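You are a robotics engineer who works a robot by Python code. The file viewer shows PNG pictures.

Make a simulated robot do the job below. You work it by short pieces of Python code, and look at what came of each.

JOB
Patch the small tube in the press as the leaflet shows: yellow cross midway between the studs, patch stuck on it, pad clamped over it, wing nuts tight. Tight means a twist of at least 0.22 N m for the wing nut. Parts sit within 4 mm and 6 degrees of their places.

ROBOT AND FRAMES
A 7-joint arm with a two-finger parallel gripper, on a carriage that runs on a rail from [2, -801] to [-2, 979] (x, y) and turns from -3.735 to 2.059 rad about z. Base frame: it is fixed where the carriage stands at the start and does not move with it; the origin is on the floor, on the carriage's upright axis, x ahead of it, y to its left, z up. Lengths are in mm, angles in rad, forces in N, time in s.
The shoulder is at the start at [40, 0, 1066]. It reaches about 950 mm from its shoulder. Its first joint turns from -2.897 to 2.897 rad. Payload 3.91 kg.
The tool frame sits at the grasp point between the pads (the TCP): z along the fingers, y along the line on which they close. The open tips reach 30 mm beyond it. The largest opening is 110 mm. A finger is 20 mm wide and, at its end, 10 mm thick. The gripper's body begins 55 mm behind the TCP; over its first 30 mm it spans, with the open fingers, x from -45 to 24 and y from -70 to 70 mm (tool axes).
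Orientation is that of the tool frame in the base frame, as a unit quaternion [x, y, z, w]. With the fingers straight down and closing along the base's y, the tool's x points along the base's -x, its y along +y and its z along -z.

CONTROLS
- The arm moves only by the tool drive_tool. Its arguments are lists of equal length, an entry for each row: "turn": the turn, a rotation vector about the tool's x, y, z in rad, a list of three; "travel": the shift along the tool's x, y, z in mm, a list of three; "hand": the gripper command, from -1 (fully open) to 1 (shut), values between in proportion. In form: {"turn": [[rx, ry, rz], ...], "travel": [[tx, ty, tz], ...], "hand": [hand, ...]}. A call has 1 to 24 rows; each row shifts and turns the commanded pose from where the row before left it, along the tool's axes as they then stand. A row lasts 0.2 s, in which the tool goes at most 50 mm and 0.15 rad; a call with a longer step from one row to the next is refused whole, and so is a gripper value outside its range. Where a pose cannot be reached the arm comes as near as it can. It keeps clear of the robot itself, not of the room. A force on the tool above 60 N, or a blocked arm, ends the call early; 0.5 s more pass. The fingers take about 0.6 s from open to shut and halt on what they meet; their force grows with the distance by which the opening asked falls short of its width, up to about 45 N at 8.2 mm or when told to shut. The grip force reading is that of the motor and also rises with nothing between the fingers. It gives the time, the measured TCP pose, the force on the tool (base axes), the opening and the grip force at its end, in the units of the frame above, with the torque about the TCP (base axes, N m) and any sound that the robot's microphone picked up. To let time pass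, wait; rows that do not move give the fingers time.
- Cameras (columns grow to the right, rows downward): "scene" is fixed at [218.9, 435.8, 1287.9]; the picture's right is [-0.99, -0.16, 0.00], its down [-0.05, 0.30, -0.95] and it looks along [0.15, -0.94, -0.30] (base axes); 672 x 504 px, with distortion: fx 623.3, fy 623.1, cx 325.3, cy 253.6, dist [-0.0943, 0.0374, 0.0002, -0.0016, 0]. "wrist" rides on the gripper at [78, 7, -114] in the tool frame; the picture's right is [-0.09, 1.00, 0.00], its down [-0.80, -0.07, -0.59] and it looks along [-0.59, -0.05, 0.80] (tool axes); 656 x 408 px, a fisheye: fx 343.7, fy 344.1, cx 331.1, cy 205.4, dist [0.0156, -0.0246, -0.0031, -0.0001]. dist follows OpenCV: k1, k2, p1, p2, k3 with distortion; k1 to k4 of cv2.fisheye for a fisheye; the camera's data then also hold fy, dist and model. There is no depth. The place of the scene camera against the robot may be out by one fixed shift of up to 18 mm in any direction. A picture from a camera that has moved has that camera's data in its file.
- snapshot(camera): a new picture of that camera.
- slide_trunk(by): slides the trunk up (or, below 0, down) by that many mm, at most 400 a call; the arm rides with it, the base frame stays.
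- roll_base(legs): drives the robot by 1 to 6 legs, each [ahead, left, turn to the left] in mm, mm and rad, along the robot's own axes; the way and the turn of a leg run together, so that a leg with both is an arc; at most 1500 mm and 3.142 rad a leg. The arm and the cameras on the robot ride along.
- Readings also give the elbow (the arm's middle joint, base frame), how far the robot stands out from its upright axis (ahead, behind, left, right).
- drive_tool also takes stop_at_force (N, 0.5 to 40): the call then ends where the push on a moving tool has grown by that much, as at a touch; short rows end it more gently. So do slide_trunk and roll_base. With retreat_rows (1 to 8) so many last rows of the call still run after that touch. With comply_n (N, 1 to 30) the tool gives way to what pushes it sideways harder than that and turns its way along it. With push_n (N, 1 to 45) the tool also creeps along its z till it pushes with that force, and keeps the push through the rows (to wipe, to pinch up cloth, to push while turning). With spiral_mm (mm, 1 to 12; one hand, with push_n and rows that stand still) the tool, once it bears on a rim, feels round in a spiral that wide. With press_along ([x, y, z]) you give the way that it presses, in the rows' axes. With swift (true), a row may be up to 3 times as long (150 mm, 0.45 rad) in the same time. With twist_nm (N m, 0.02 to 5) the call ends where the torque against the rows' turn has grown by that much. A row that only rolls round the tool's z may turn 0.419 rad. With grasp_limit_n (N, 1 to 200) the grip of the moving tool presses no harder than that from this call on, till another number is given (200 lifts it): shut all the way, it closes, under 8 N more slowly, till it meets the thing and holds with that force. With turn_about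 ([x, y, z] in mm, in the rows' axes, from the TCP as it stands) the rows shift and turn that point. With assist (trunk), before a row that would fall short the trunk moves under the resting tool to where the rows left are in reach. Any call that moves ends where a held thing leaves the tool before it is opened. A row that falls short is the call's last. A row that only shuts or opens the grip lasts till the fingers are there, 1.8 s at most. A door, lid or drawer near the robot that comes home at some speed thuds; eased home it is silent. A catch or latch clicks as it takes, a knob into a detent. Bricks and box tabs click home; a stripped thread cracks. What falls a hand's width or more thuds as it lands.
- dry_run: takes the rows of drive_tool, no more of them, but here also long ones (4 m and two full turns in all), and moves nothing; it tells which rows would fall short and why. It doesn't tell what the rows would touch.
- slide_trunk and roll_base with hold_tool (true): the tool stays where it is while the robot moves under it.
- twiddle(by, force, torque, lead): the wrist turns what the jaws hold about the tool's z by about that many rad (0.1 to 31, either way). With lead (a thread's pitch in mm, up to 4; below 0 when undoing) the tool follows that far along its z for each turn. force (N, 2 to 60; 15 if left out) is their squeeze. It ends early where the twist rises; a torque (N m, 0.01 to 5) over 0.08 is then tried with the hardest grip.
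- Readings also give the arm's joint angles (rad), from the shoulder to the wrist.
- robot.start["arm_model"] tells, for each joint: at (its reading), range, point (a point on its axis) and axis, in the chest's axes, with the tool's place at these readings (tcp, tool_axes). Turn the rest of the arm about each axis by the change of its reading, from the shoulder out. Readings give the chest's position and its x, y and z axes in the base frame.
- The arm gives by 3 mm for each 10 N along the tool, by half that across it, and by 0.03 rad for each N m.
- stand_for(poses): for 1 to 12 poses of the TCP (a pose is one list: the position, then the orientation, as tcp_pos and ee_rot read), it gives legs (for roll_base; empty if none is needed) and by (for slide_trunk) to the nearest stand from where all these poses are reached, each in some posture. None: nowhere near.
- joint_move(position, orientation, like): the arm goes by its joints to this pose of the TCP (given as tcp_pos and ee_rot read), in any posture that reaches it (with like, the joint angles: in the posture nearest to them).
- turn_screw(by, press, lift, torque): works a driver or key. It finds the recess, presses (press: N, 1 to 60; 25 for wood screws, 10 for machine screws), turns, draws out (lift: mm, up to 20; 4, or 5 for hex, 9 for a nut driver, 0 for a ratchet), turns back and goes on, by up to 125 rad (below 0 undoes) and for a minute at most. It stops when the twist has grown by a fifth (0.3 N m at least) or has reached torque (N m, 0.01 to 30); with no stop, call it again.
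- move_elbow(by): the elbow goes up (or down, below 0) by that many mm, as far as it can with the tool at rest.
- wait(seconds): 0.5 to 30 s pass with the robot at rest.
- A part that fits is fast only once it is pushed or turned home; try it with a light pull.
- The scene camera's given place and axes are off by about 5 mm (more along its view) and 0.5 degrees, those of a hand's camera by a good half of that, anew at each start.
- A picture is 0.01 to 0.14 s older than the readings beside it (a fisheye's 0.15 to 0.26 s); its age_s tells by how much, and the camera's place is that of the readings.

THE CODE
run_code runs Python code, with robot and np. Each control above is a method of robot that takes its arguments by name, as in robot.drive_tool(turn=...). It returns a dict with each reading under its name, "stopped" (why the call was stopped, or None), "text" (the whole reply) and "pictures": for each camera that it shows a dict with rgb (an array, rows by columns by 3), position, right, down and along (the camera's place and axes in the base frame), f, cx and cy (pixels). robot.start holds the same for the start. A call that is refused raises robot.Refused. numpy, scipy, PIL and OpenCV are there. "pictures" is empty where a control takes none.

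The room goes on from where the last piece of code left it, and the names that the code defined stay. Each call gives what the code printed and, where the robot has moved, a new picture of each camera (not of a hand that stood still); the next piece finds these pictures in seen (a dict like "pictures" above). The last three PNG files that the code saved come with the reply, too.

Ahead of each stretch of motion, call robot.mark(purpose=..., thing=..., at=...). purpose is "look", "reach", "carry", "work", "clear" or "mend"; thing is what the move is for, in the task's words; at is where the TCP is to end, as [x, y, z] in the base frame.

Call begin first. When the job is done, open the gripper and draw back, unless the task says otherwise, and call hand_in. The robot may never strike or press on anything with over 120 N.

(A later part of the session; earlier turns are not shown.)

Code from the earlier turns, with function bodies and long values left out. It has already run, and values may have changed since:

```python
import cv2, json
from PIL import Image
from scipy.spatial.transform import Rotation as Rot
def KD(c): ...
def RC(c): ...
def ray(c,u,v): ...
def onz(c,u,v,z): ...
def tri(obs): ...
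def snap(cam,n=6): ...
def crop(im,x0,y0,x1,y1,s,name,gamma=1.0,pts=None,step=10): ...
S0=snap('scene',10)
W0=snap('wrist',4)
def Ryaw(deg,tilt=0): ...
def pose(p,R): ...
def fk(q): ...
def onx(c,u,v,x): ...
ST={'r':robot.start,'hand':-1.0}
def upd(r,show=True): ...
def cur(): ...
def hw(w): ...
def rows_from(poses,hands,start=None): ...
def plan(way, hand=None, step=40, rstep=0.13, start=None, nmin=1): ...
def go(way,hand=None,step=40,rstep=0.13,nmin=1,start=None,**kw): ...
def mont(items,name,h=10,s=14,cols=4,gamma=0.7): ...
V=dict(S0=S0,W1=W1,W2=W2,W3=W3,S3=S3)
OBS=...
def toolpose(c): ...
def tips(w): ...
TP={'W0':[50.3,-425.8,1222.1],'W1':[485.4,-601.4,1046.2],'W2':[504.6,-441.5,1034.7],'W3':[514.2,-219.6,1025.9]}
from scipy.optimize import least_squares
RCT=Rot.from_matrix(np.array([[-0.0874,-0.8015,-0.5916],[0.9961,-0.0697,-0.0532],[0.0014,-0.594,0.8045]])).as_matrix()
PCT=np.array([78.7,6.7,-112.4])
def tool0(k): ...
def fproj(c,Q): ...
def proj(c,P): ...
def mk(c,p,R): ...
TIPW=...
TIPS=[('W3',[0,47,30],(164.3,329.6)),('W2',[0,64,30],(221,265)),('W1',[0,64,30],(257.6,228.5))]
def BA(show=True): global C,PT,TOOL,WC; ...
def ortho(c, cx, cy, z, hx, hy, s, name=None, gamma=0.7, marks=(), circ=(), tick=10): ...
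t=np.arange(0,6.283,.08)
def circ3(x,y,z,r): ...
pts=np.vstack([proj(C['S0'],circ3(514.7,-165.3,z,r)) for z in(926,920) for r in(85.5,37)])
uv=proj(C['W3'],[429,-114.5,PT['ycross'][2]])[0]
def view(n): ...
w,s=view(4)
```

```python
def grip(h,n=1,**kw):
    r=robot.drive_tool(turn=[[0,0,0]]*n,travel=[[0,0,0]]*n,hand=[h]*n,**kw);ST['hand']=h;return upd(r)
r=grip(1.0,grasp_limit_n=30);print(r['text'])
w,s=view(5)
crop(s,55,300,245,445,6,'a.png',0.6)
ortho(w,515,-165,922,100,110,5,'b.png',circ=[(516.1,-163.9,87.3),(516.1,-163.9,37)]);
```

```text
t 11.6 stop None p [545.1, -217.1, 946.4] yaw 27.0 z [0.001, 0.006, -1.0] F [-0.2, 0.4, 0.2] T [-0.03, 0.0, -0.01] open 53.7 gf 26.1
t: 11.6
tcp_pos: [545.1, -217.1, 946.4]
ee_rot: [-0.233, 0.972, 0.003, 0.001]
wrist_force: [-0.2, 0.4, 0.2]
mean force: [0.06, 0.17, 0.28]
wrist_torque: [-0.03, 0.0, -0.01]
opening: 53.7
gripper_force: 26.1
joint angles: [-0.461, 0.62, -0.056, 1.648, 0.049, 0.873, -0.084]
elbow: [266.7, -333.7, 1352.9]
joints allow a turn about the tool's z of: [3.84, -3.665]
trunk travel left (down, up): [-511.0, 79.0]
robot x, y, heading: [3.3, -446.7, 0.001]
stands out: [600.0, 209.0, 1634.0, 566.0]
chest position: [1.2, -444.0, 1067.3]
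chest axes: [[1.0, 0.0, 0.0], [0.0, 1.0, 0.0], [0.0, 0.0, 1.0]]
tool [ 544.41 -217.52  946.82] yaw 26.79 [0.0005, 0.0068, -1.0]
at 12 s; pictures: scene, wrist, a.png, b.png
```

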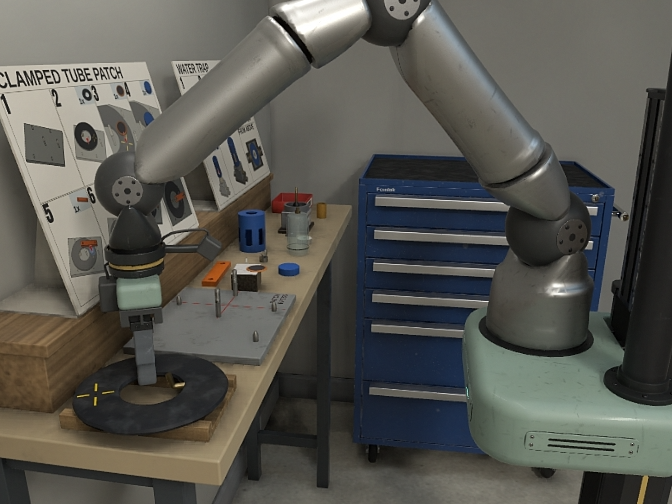

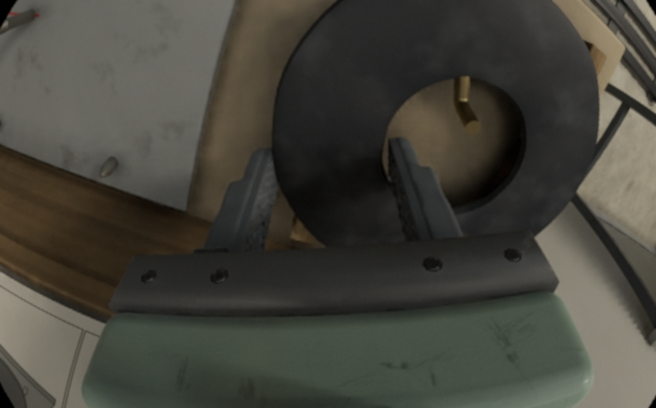

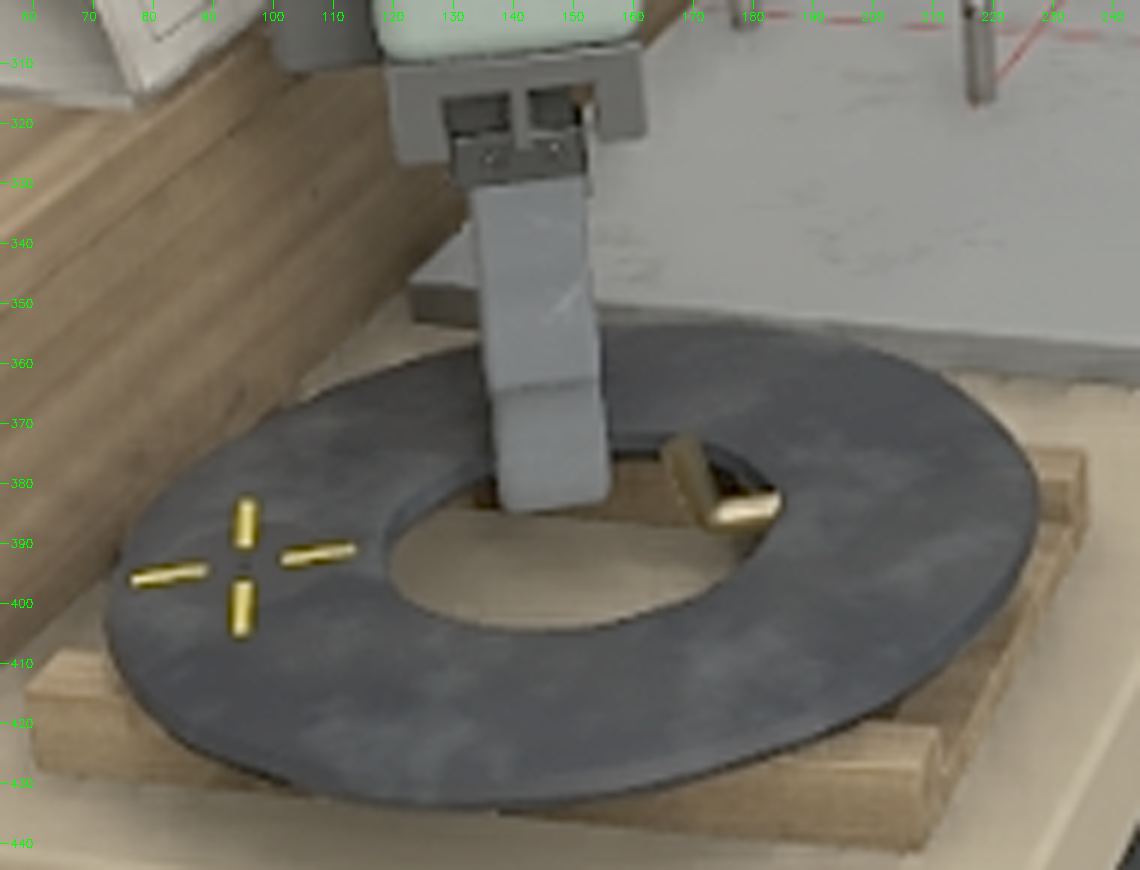

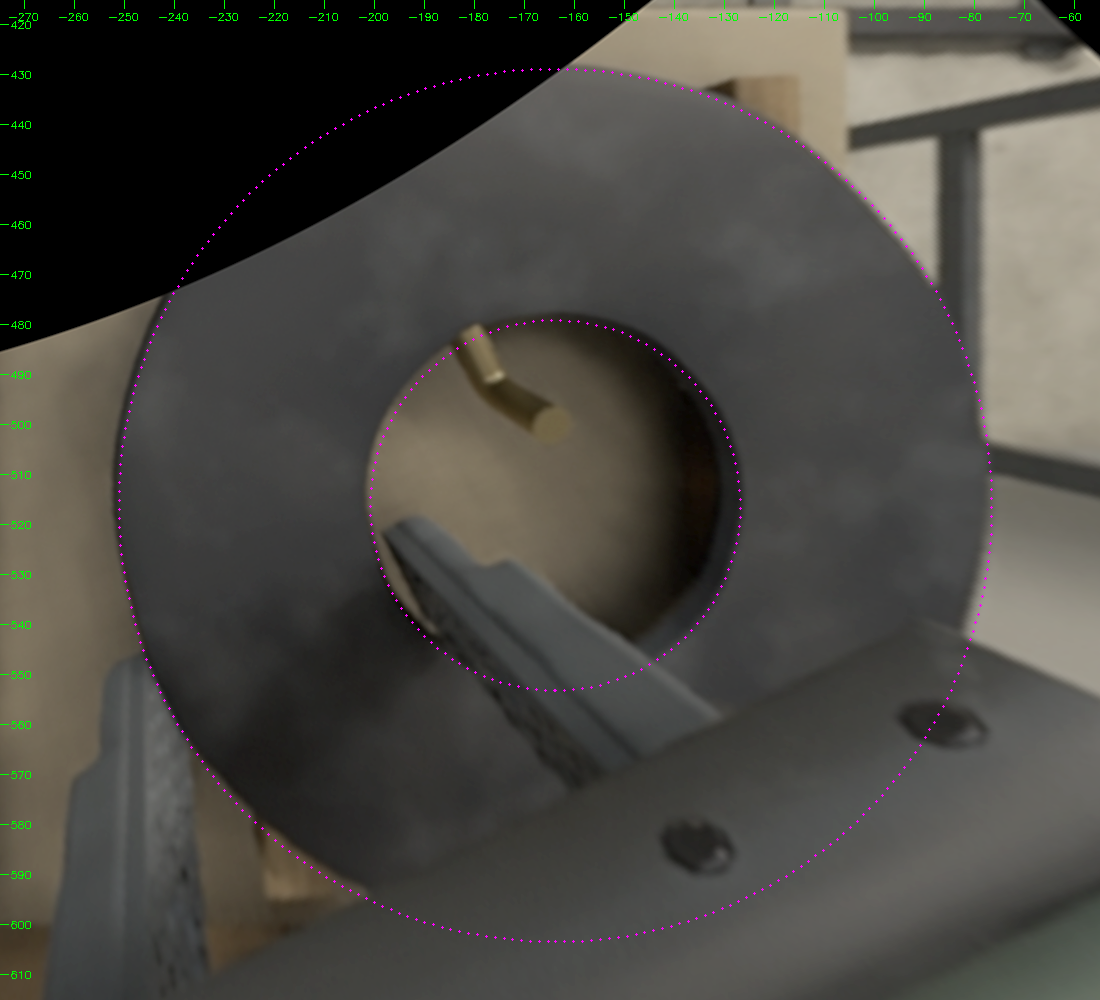

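```python
p5,R5=TOOL['W5']
X5=onz(C['S5'],95.2,393.7,926.1); print('cross',X5)
crossT=R5.T@(X5-p5); cenT=R5.T@(np.array([515.7,-164.7,922])-p5); print(crossT,cenT)
def at(pt_world,pt_tool,R): return (np.array(pt_world,float)-R.apply(pt_tool),R)
final=at([515.55,-450.8,919.5],crossT,Ryaw(-90)); print(final[0], final[0]+final[1].apply(cenT))
robot.mark(purpose='carry',thing='small tube',at=final[0].tolist())
way=[at([515.7,-164.7,950],cenT,Ryaw(26.8))]+[at([515.6,-164.7-135*f,z],cenT,Ryaw(26.8-116.8*f)) for f,z in((.15,972),(.4,980),(.7,980),(1,980))]
go(way,step=22,rstep=0.14)
w,s=view(6)
crop(s,100,250,320,380,6,'a.png',0.6)
```

```text
cross [ 571.73 -138.51  926.1 ]
[-59.93  58.09  21.27] [ 1.91 59.95 25.16]
[ 457.46 -390.87  940.77] [ 517.41 -388.96  915.6 ]
t 15.3 stop None p [456.0, -302.1, 1005.3] yaw -90.2 z [-0.001, -0.004, -1.0] F [-0.6, 0.5, -1.1] T [0.02, 0.04, 0.0] open 53.7 gf 26.6
tool [ 455.79 -302.74 1006.42] yaw -90.23 [0.0018, -0.0045, -1.0]
at 15 s; pictures: scene, wrist, a.png
```

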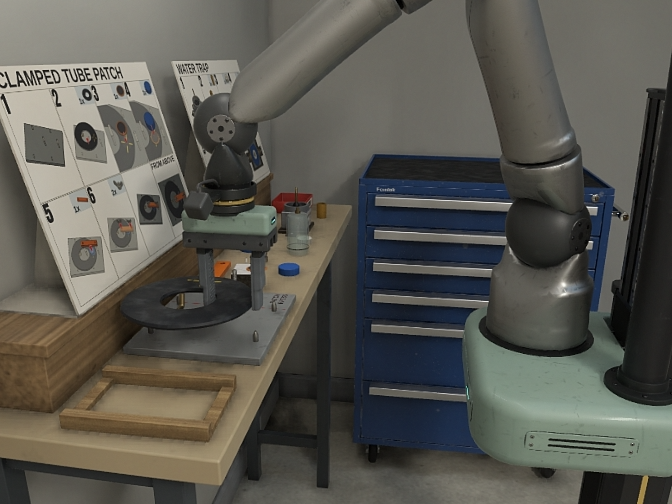

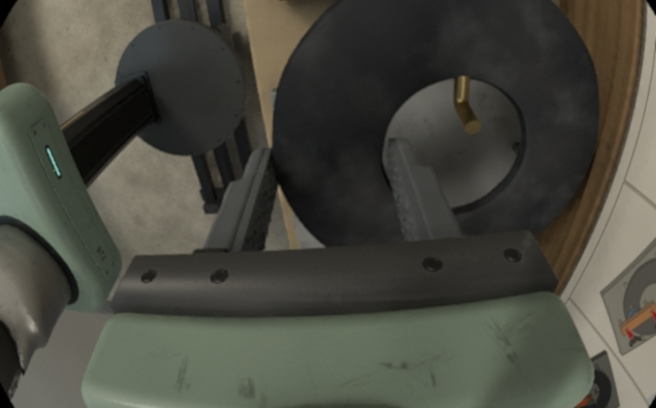

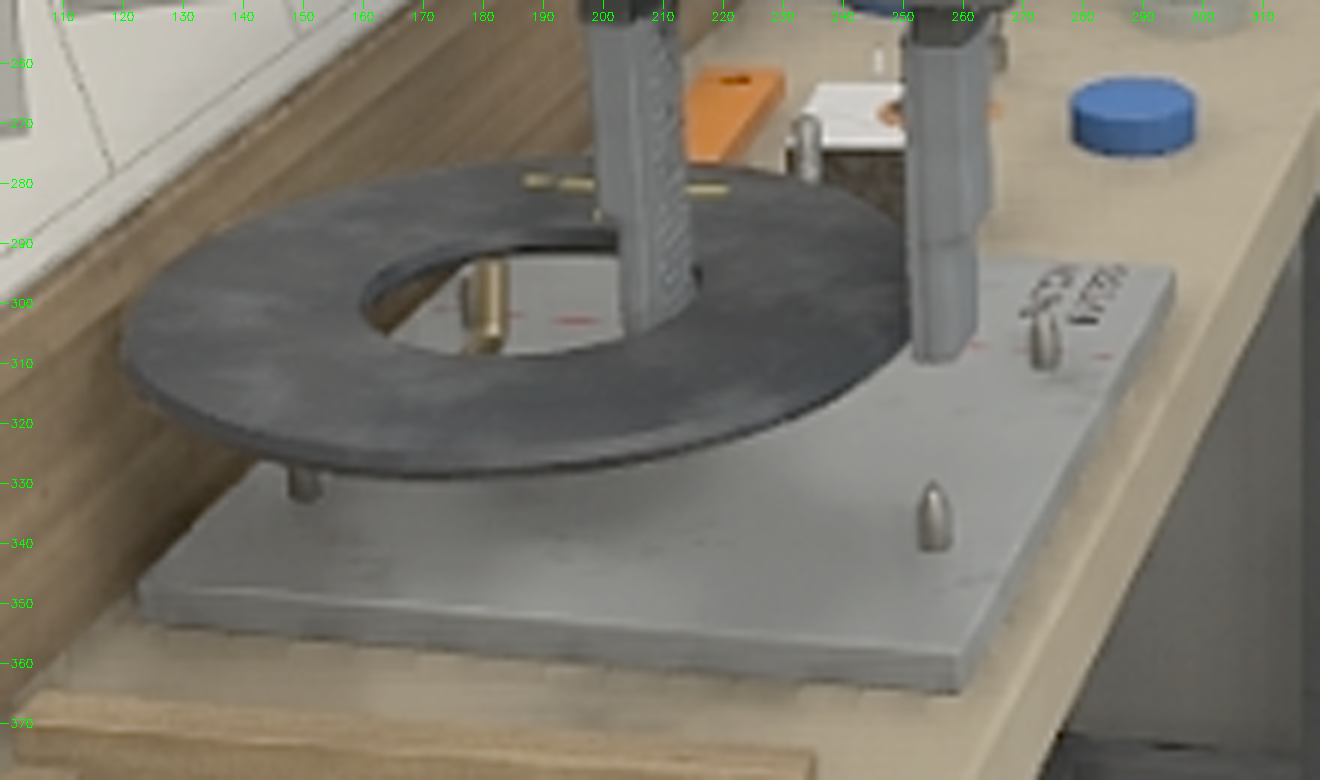

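```python
final=at([515.55,-450.7,919.5],crossT,Ryaw(-88.7)); print(final[0], final[0]+final[1].apply(cenT))
def st(n): p,R=TOOL['W%d'%n]; return (p,Rot.from_matrix(R))
go([(final[0]+[0,8,62],final[1]),(final[0]+[0,0,48],final[1]),(final[0]+[0,0,22],final[1])],step=18,start=st(6))
w,s=view(7)
crop(s,100,250,320,380,6,'a.png',0.6)
p,R=TOOL['W7'];c=p+R@cenT;print(c,p+R@crossT)
PINS=[(438.8,-443.1),(438.8,-334.6),(592.4,-443.3),(592.4,-334.8)]
ortho(w,515,-380,911,110,110,5,'b.png',marks=PINS+[PT['top1']]);
ortho(w,515,-380,c[2],110,110,5,'c.png',circ=[(c[0],c[1],87.5),(c[0],c[1],37)]);
```

```text
[ 456.11 -392.1   940.77] [ 516.   -388.84  915.6 ]
t 17.1 stop None p [454.2, -392.2, 961.2] yaw -88.7 z [-0.006, -0.0, -1.0] F [-0.7, 0.9, -0.9] T [0.0, 0.01, 0.0] open 53.7 gf 26.4
tool [ 454.7  -393.24  961.28] yaw -88.71 [-0.0033, -0.0005, -1.0]
[ 514.51 -389.99  935.91] [ 514.06 -451.85  939.84]
at 17 s; pictures: scene, wrist, a.png, b.png, c.png
```

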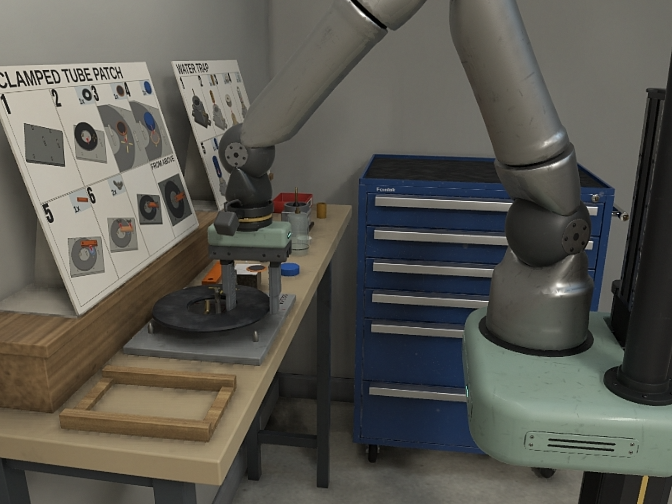

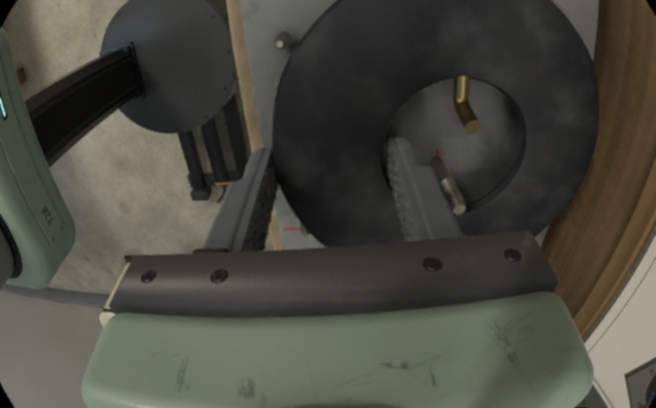

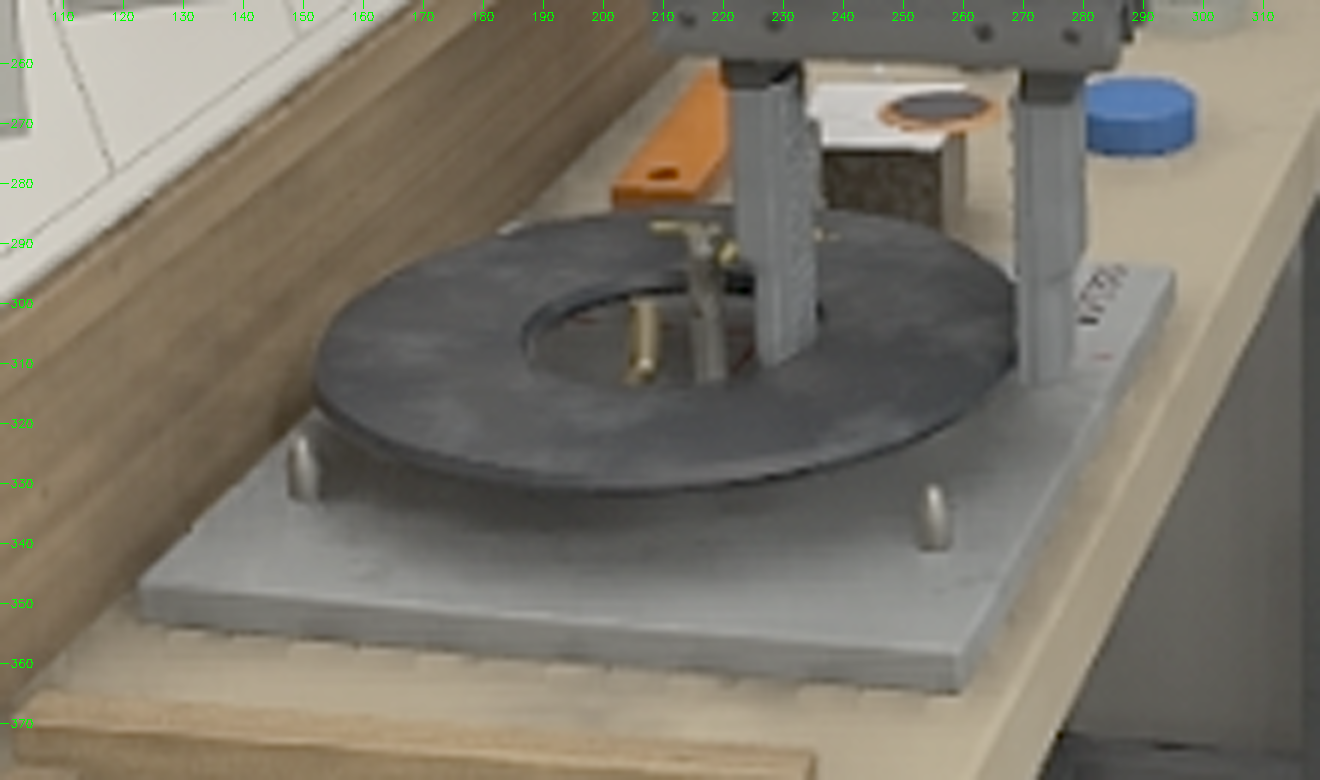

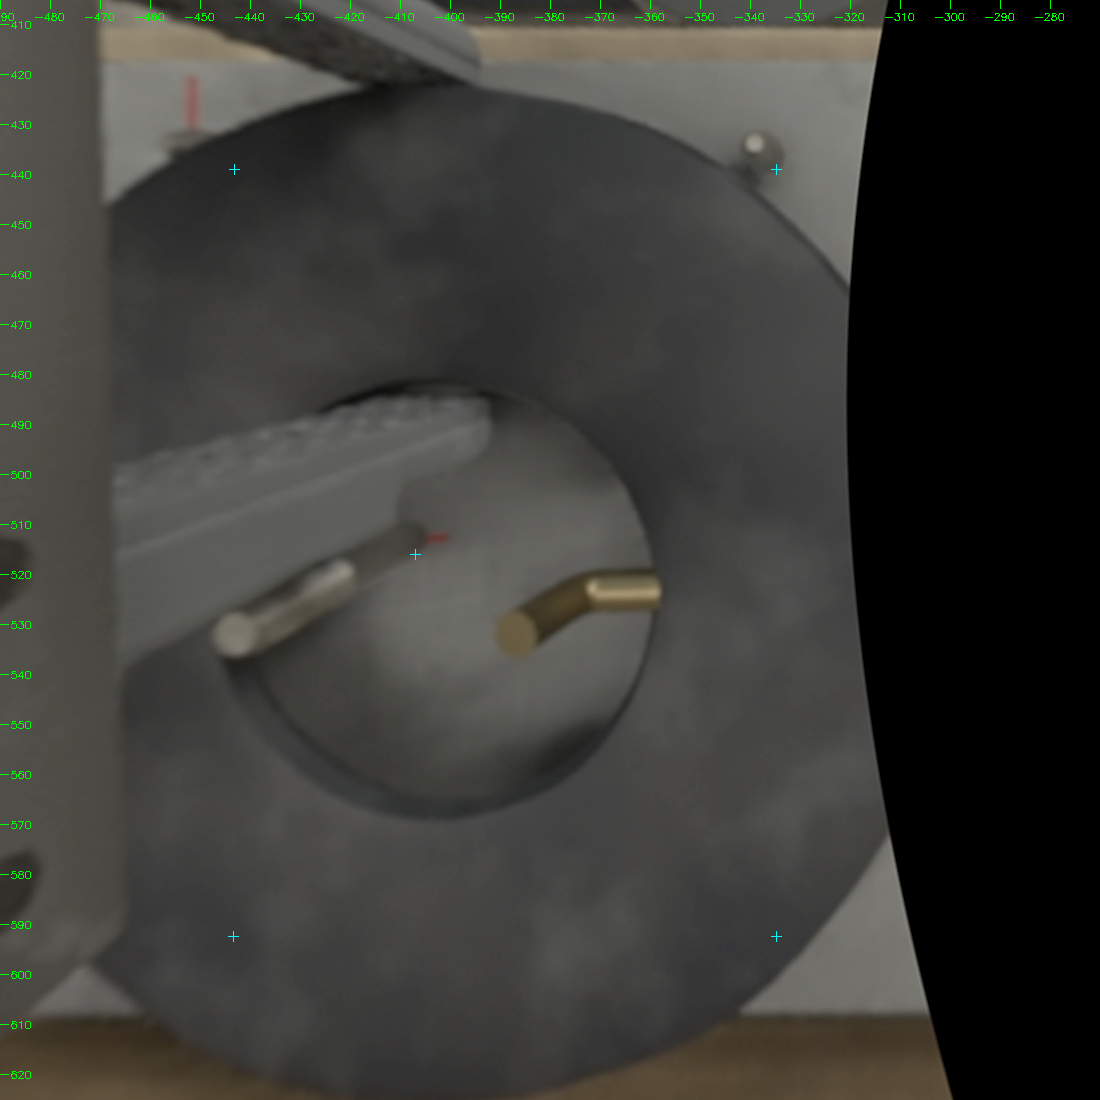

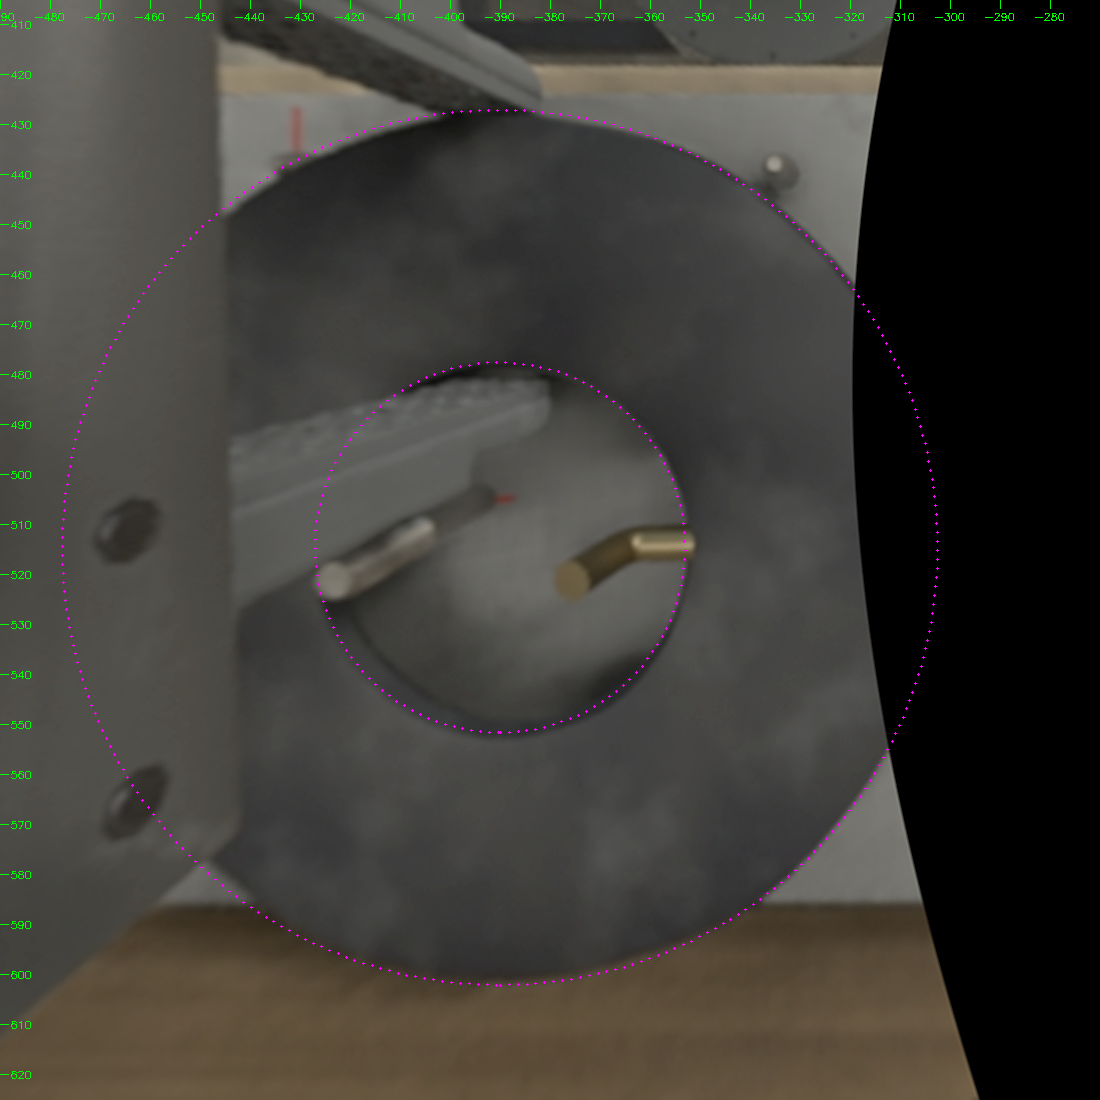

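```python
w=C['W7']
g=lambda c,x,y,z:tuple(proj(c,[x,y,z])[0].round(1))
OBS['top1']['W7']=g(w,532,-443,911);OBS['redendy']['W7']=g(w,512.6,-400.3,911)
OBS['pinNR']={'W7':g(w,433.7,-339.1,911),'W2':g(C['W2'],439.3,-327.8,911),'S0':(255.2,330.2),'W1':(629,53)}
OBS['redend0']={'W7':g(w,420.4,-451.7,911),'W1':(522.3,13)}
mont([(k+' '+v,V[v],*OBS[k][v]) for k in('pinNR','redend0') for v in OBS[k]]+[(k,w,*OBS[k]['W7']) for k in('top1','redendy')],'a.png')
pts=np.vstack([proj(C['S7'],circ3(c[0],c[1],c[2],r)) for r in(87.3,37)])
crop(C['S7'],140,270,300,345,8,'b.png',0.6,pts=pts)
```

```text
at 17 s; pictures: a.png, b.png
```

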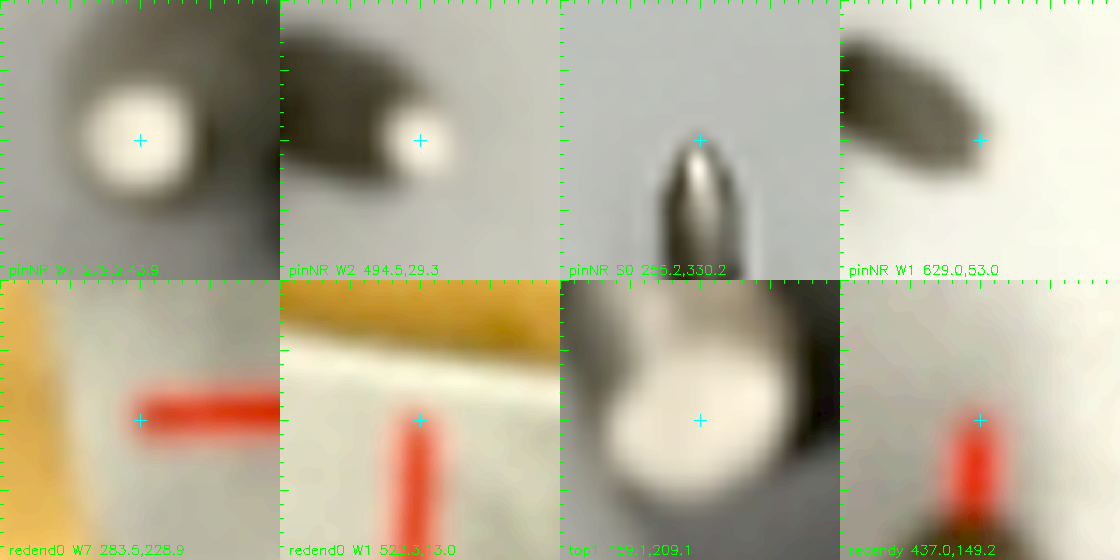

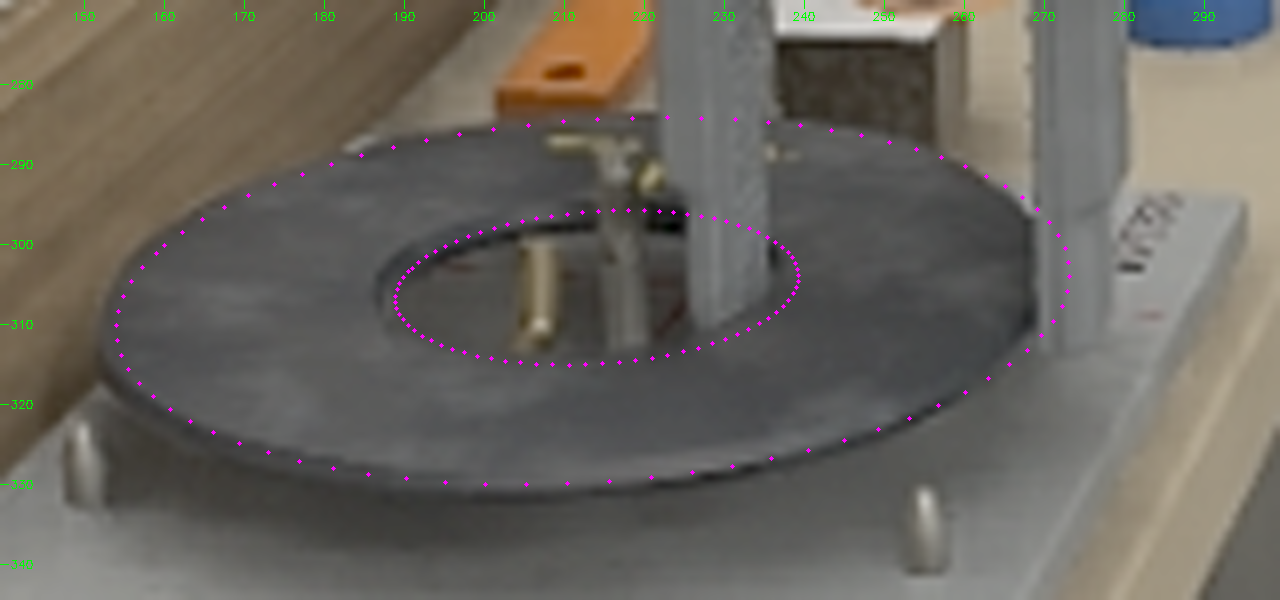

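```python
OBS['pinNR']={'W7':(279.1,43.6),'W2':(494.4,29.4),'S0':(255.1,330.2)}
OBS['redend0']={'W7':(282.9,228.6),'W1':(522.1,12.6)}
OBS['top1']['W7']=(458.8,209.1);OBS['redendy']['W7']=(436.8,148.9)
def BA(show=True,sp=.8,sr=2.5):
    global PT,WC,TOFF
    used={v for o in OBS.values() for v in o}|{k for k,_,_ in TIPS}
    ws=[k for k in TP if k in used]; names=list(OBS)
    P0=np.array([tri([(C.get(v,V[v]),*uv) for v,uv in OBS[n].items()])[0] for n in names])
    t0={k:tool0(k) for k in ws}; RS=Rot.from_matrix(RC(S0)).as_matrix()
    idx={v:[i for i,n in enumerate(names) if v in OBS[n]] for v in used}; uvs={v:np.array([OBS[names[i]][v] for i in idx[v]]) for v in used}
    def cams(x):
        pc=PCT+x[:3];Rc=Rot.from_rotvec(x[3:6]*1e-3).as_matrix()@RCT; Ro=Rot.from_rotvec(x[15:18]*1e-3).as_matrix()
        cs={};tl={};E=x[18:n0].reshape(-1,6);RE=Rot.from_rotvec(E[:,3:]*1e-3).as_matrix()
        for i,k in enumerate(ws):
            p=t0[k][0]+E[i,:3]+t0[k][1]@x[12:15];R=RE[i]@t0[k][1]@Ro
            tl[k]=(p,R);cs[k]=mk(V[k],p+R@pc,R@Rc)
        Rs=Rot.from_rotvec(x[9:12]*1e-3).as_matrix()@RS
        for k in V:
            if k[0]=='S': cs[k]=mk(V[k],S0['position']+x[6:9],Rs)
        return cs,tl,mk(W0,pc,Rc)
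    n0=18+6*len(ws)
    TW=np.array([p for p,_ in TIPW],float);TU=np.array([u for _,u in TIPW])
    def res(x):
        cs,tl,wc=cams(x);P=x[n0:].reshape(-1,3)
        r=[x[:3]/2,x[3:6]/4,x[6:9]/12,x[9:12]/8,x[12:15]/[2,2,.5],x[15:18]/4,(x[18:n0].reshape(-1,6)/[sp,sp,sp,sr,sr,sr]).ravel()]
        for v in used:
            if idx[v]: r.append(((proj(cs[v],P[idx[v]])-uvs[v])/.3).ravel())
        r.append(((proj(wc,TW)-TU)/.5).ravel())
        for k,p,uv in TIPS: r.append((proj(cs['S0'],tl[k][0]+tl[k][1]@p)[0]-uv)/.5)
        return np.concatenate(r)
    s=least_squares(res,np.r_[np.zeros(n0),P0.ravel()],loss='soft_l1',f_scale=1.5,max_nfev=40)
    cs,tl,WC=cams(s.x);C.update(cs);TOOL.update(tl);PT=dict(zip(names,s.x[n0:].reshape(-1,3)));TOFF=s.x[12:18]
    print('cost',s.cost,'wrist',s.x[:6],'scene',s.x[6:12],'tool',TOFF)
    for k,e in zip(ws,s.x[18:n0].reshape(-1,6)): print(k,e)
    if show:
        for n in names: print(n,PT[n],{v:(proj(C[v],PT[n])[0]-uv).round(1).tolist() for v,uv in OBS[n].items()})
        print([(proj(WC,p)[0]-uv).round(1).tolist() for p,uv in TIPW],[(proj(C['S0'],TOOL[k][0]+TOOL[k][1]@p)[0]-uv).round(1).tolist() for k,p,uv in TIPS])
TIPS+=[('W4',[0,47,30],(147.8,388.0)),('W7',[10,-31.3,30],(273.0,313.3)),('W6',[10,-31.3,30],(255.3,309.7))]
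BA()
p,R=TOOL['W7'];print(p,'centre',p+R@cenT,'cross',p+R@crossT,'yaw',np.degrees(np.arctan2(-R[0,1],R[1,1])))
```

```text
cost 32.30293448966021 wrist [ 1.27  0.7  -2.04 -0.12 -2.02  0.76] scene [  0.99 -14.     0.52   4.41   5.16  -2.56] tool [ 0.95  0.3   0.    2.16  0.19 -0.08]
W1 [ 0.16  0.58 -0.28 -0.08  1.15  0.22]
W2 [-0.49  0.44 -0.4   0.05 -1.22 -0.58]
W3 [-0.32 -0.97 -0.31 -1.12  0.59 -1.34]
W4 [ 0.74 -0.05  0.68  0.23 -0.06 -0.25]
W6 [-1.1  -0.16 -0.16 -0.06  0.19  0.13]
W7 [ 1.03  0.08  0.56 -0.57 -0.22  1.99]
redx [ 514.05 -450.75  911.46] {'W1': [-0.1, -0.2], 'W2': [0.2, 0.0], 'W3': [-0.1, 0.1], 'S0': [0.0, -0.0]}
top1 [ 514.16 -407.01  955.38] {'W1': [-0.1, 0.3], 'W2': [0.1, -0.2], 'W3': [-0.6, -0.2], 'S0': [-0.3, -0.1], 'W7': [0.0, -0.2]}
top2 [ 514.14 -494.14  955.51] {'W1': [0.2, 0.2], 'W2': [-0.2, -0.3], 'S0': [-0.3, 0.2]}
redendx [ 606.84 -451.07  911.06] {'W2': [0.0, -0.0], 'W3': [-0.0, 0.0]}
redendy [ 513.89 -399.12  911.29] {'W2': [0.1, -0.3], 'W3': [0.2, 0.0], 'W7': [0.2, 0.2]}
pNR [ 418.32 -286.11  910.34] {'W1': [-0.0, -0.1], 'W2': [-0.0, 0.4], 'S0': [0.5, 0.0]}
pFL [ 610.31 -517.32  911.63] {'W1': [0.2, -0.1], 'W2': [-0.3, 0.2], 'W3': [0.2, -0.1]}
hole1 [ 582.55 -568.62  909.28] {'W1': [0.0, 0.0], 'S0': [0.0, 0.0]}
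hole2 [ 588.68 -655.72  909.26] {'W1': [-0.1, -0.1], 'W2': [0.1, 0.1], 'S0': [0.1, -0.0]}
ycross [ 568.56 -137.67  926.22] {'W2': [0.0, -0.0], 'W3': [-0.0, 0.0], 'S0': [-0.0, 0.0]}
blkA [ 540.1  -588.29  933.64] {'W1': [-0.1, 0.1], 'W2': [0.1, -0.1], 'S0': [0.2, -0.1]}
blkB [ 533.31 -534.5   934.28] {'W1': [-0.0, 0.0], 'W2': [0.0, -0.0]}
blkC [ 489.76 -539.76  932.71] {'W1': [0.1, -0.1], 'W2': [-0.1, 0.2], 'S0': [0.2, 0.2]}
pinNR [ 437.22 -335.68  926.34] {'W7': [-0.1, 0.0], 'W2': [-0.0, -0.0], 'S0': [-0.3, 0.0]}
redend0 [ 421.44 -450.84  911.16] {'W7': [0.0, 0.0], 'W1': [0.0, -0.0]}
[[0.4, -0.4], [0.4, 0.2], [-0.4, -0.2], [0.4, -0.5], [-0.5, 1.2], [-0.2, -0.2], [-0.4, 1.9]] [[0.2, -0.7], [0.6, 0.1], [-0.2, -0.9], [0.3, 0.3], [-1.0, 0.3], [-0.5, -0.1]]
[ 456.01 -392.21  961.84] centre [ 515.76 -388.85  936.36] cross [ 515.45 -450.71  940.31] yaw -88.58683271997849
at 17 s; pictures: none, as the robot has not moved
```

```python
def rel(ds,hand=None,dyaw=None,**kw):
    # rows given as base-frame steps
    p,R=cur();poses=[]
    for i,d in enumerate(ds):
        p=p+np.array(d,float)
        if dyaw is not None: R=Rot.from_euler('z',dyaw[i],degrees=True)*R
        poses.append((p,R))
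    h=ST['hand'] if hand is None else hand
    hs=h if isinstance(h,list) else [h]*len(ds)
    r=robot.drive_tool(**rows_from(poses,hs),**kw);ST['hand']=hs[-1];return upd(r)
r=rel([[-1.2,-.2,-5],[-.6,0,-5],[0,0,-5],[0,0,-3],[0,0,-1.2],[0,0,-1.2],[0,0,-1],[0,0,-1],[0,0,-1]],stop_at_force=4)
w,s=view(8)
crop(s,140,270,300,345,8,'a.png',0.6)
```

```text
t 19.3 stop stopped in row 9: the force on the tool changed by as much as was asked; the commanded pose now lies on the row's line, as far along as the tool got p [453.8, -390.1, 942.7] yaw -88.5 z [-0.004, -0.001, -1.0] F [0.1, -0.2, 0.0] T [-0.03, 0.02, 0.01] open 53.7 gf 26.3
tool [ 454.14 -390.78  942.63] yaw -88.68 [-0.0021, 0.0007, -1.0]
at 19 s; pictures: scene, wrist, a.png
```

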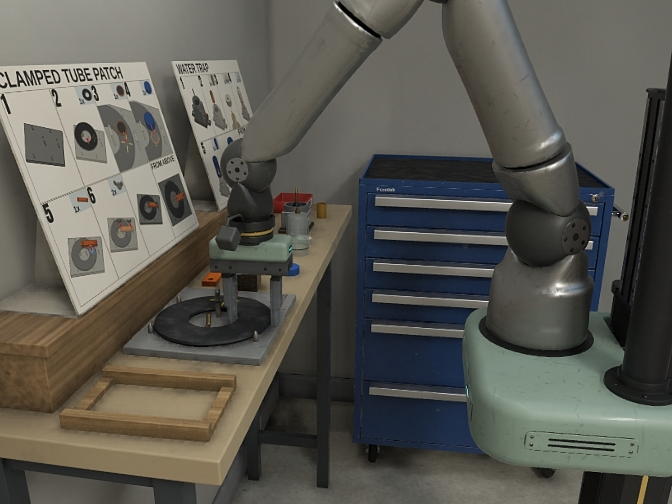

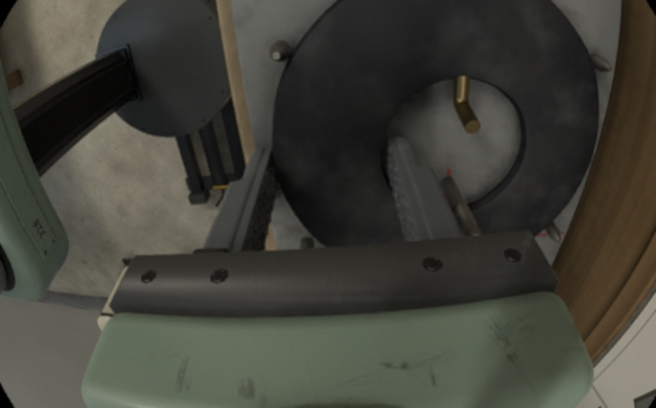

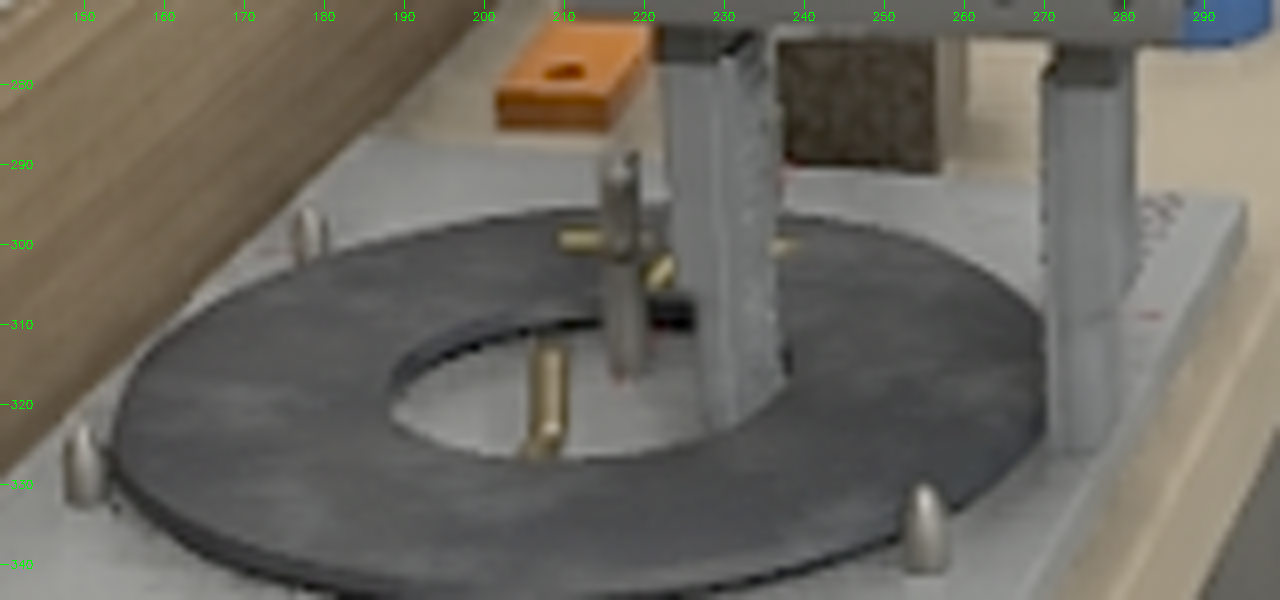

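```python
w=C['W8']
mont([('pin',w,275,57),('red',w,448.7,168.7),('r',w,540,233.5),('p',w,607,67)],'a.png')
PINS=[(437.2,-335.6),(437.2,-443.2),(590.8,-335.6),(590.8,-443.3)]
ortho(w,515,-385,912.5,110,100,6,'b.png',marks=PINS+[PT['top1']]);
```

```text
at 19 s; pictures: a.png, b.png
```

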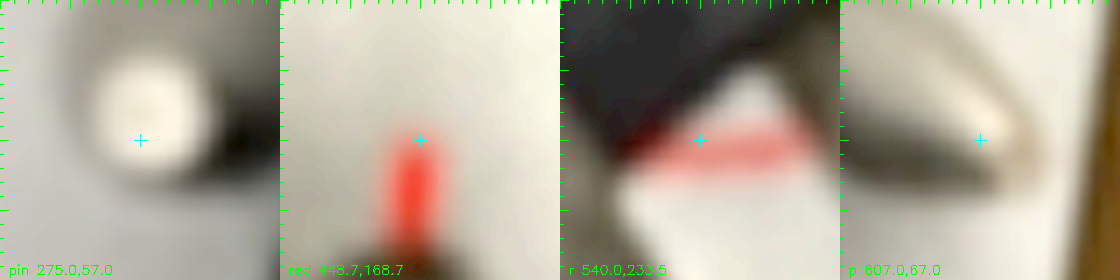

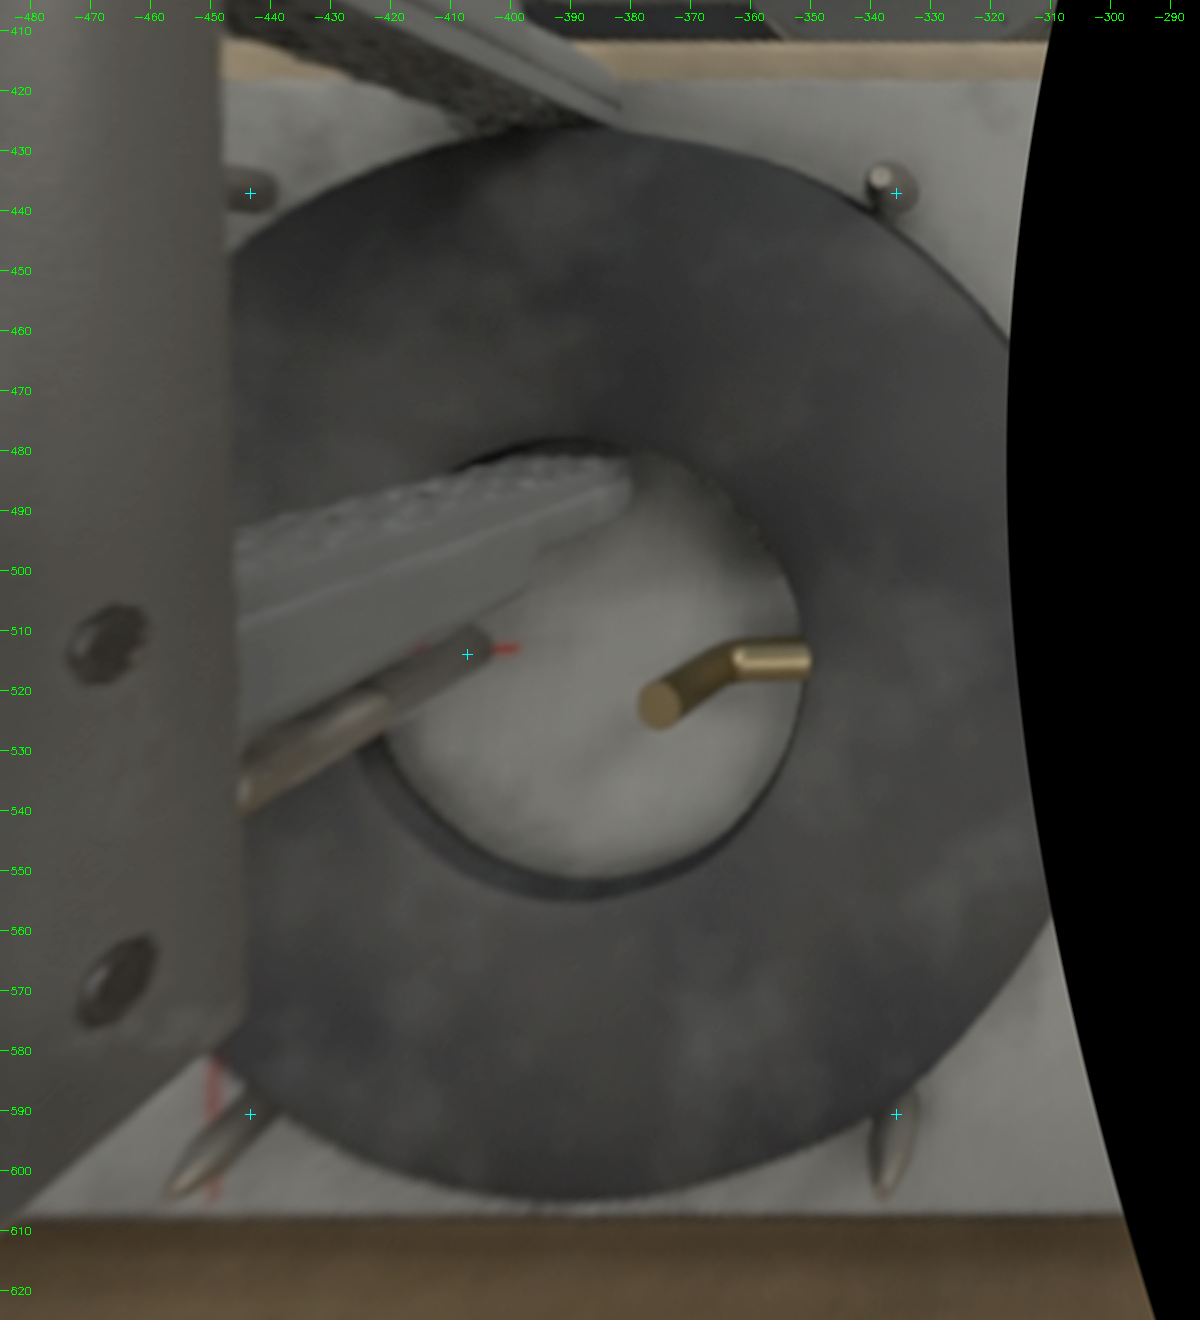

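```python
OBS['pinNR']['W8']=(275.7,55.4);OBS['redendy']['W8']=(448.4,168.6)
BA(False)
p,R=TOOL['W8'];print(p,'centre',p+R@cenT,'cross',p+R@crossT,PT['redx'])
zc=(p+R@crossT)[2]
a=onz(C['S8'],209.3,299.2,zc);b=onz(C['S8'],239.5,300.3,zc);print(a,b,(a+b)/2)
```

```text
cost 32.71870429696904 wrist [ 1.26  0.68 -2.06 -0.18 -1.88  0.71] scene [  1.01 -13.75   0.75   4.62   5.41  -2.4 ] tool [ 0.77  0.51  0.    2.04  0.29 -0.16]
W1 [ 0.14  0.58 -0.33 -0.12  1.19  0.23]
W2 [-0.51  0.45 -0.44  0.07 -1.22 -0.58]
W3 [-0.31 -0.95 -0.33 -1.06  0.56 -1.35]
W4 [ 0.75 -0.04  0.66  0.23 -0.07 -0.25]
W6 [-1.11 -0.12 -0.25 -0.06  0.16  0.12]
W7 [ 0.92  0.49  0.5  -0.44 -0.09  1.97]
W8 [ 0.07 -0.48  0.26 -0.06 -0.13  0.06]
[ 454.7  -390.48  942.88] centre [ 514.48 -387.16  917.48] cross [ 514.08 -449.02  921.33] [ 514.16 -450.49  911.39]
[ 541.08 -445.35  921.33] [ 493.02 -449.18  921.33] [ 517.05 -447.26  921.33]
at 19 s; pictures: none, as the robot has not moved
```

```python
r=rel([[-.2,.25,-.2],[-.2,.25,-.2]],dyaw=[-1.1,-1.1])
w,s=view(9)
def crosspts(x,y,z): return np.array([[x+a*d,y+b*d,z] for a,b in((1,0),(-1,0),(0,1),(0,-1)) for d in(7,23.5)])
crop(s,195,280,255,320,20,'a.png',0.6,pts=proj(s,crosspts(514.16,-450.5,920.3)))
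ortho(w,515,-385,912.5,110,100,6,'b.png',marks=PINS+[PT['top1']]);
```

```text
t 20.0 stop None p [452.5, -389.6, 942.7] yaw -90.5 z [-0.004, 0.001, -1.0] F [-0.6, -0.1, 0.9] T [0.03, -0.05, 0.0] open 53.7 gf 25.9
tool [ 452.9  -390.85  942.88] yaw -90.46 [-0.0015, -0.0032, -1.0]
at 20 s; pictures: scene, wrist, a.png, b.png
```

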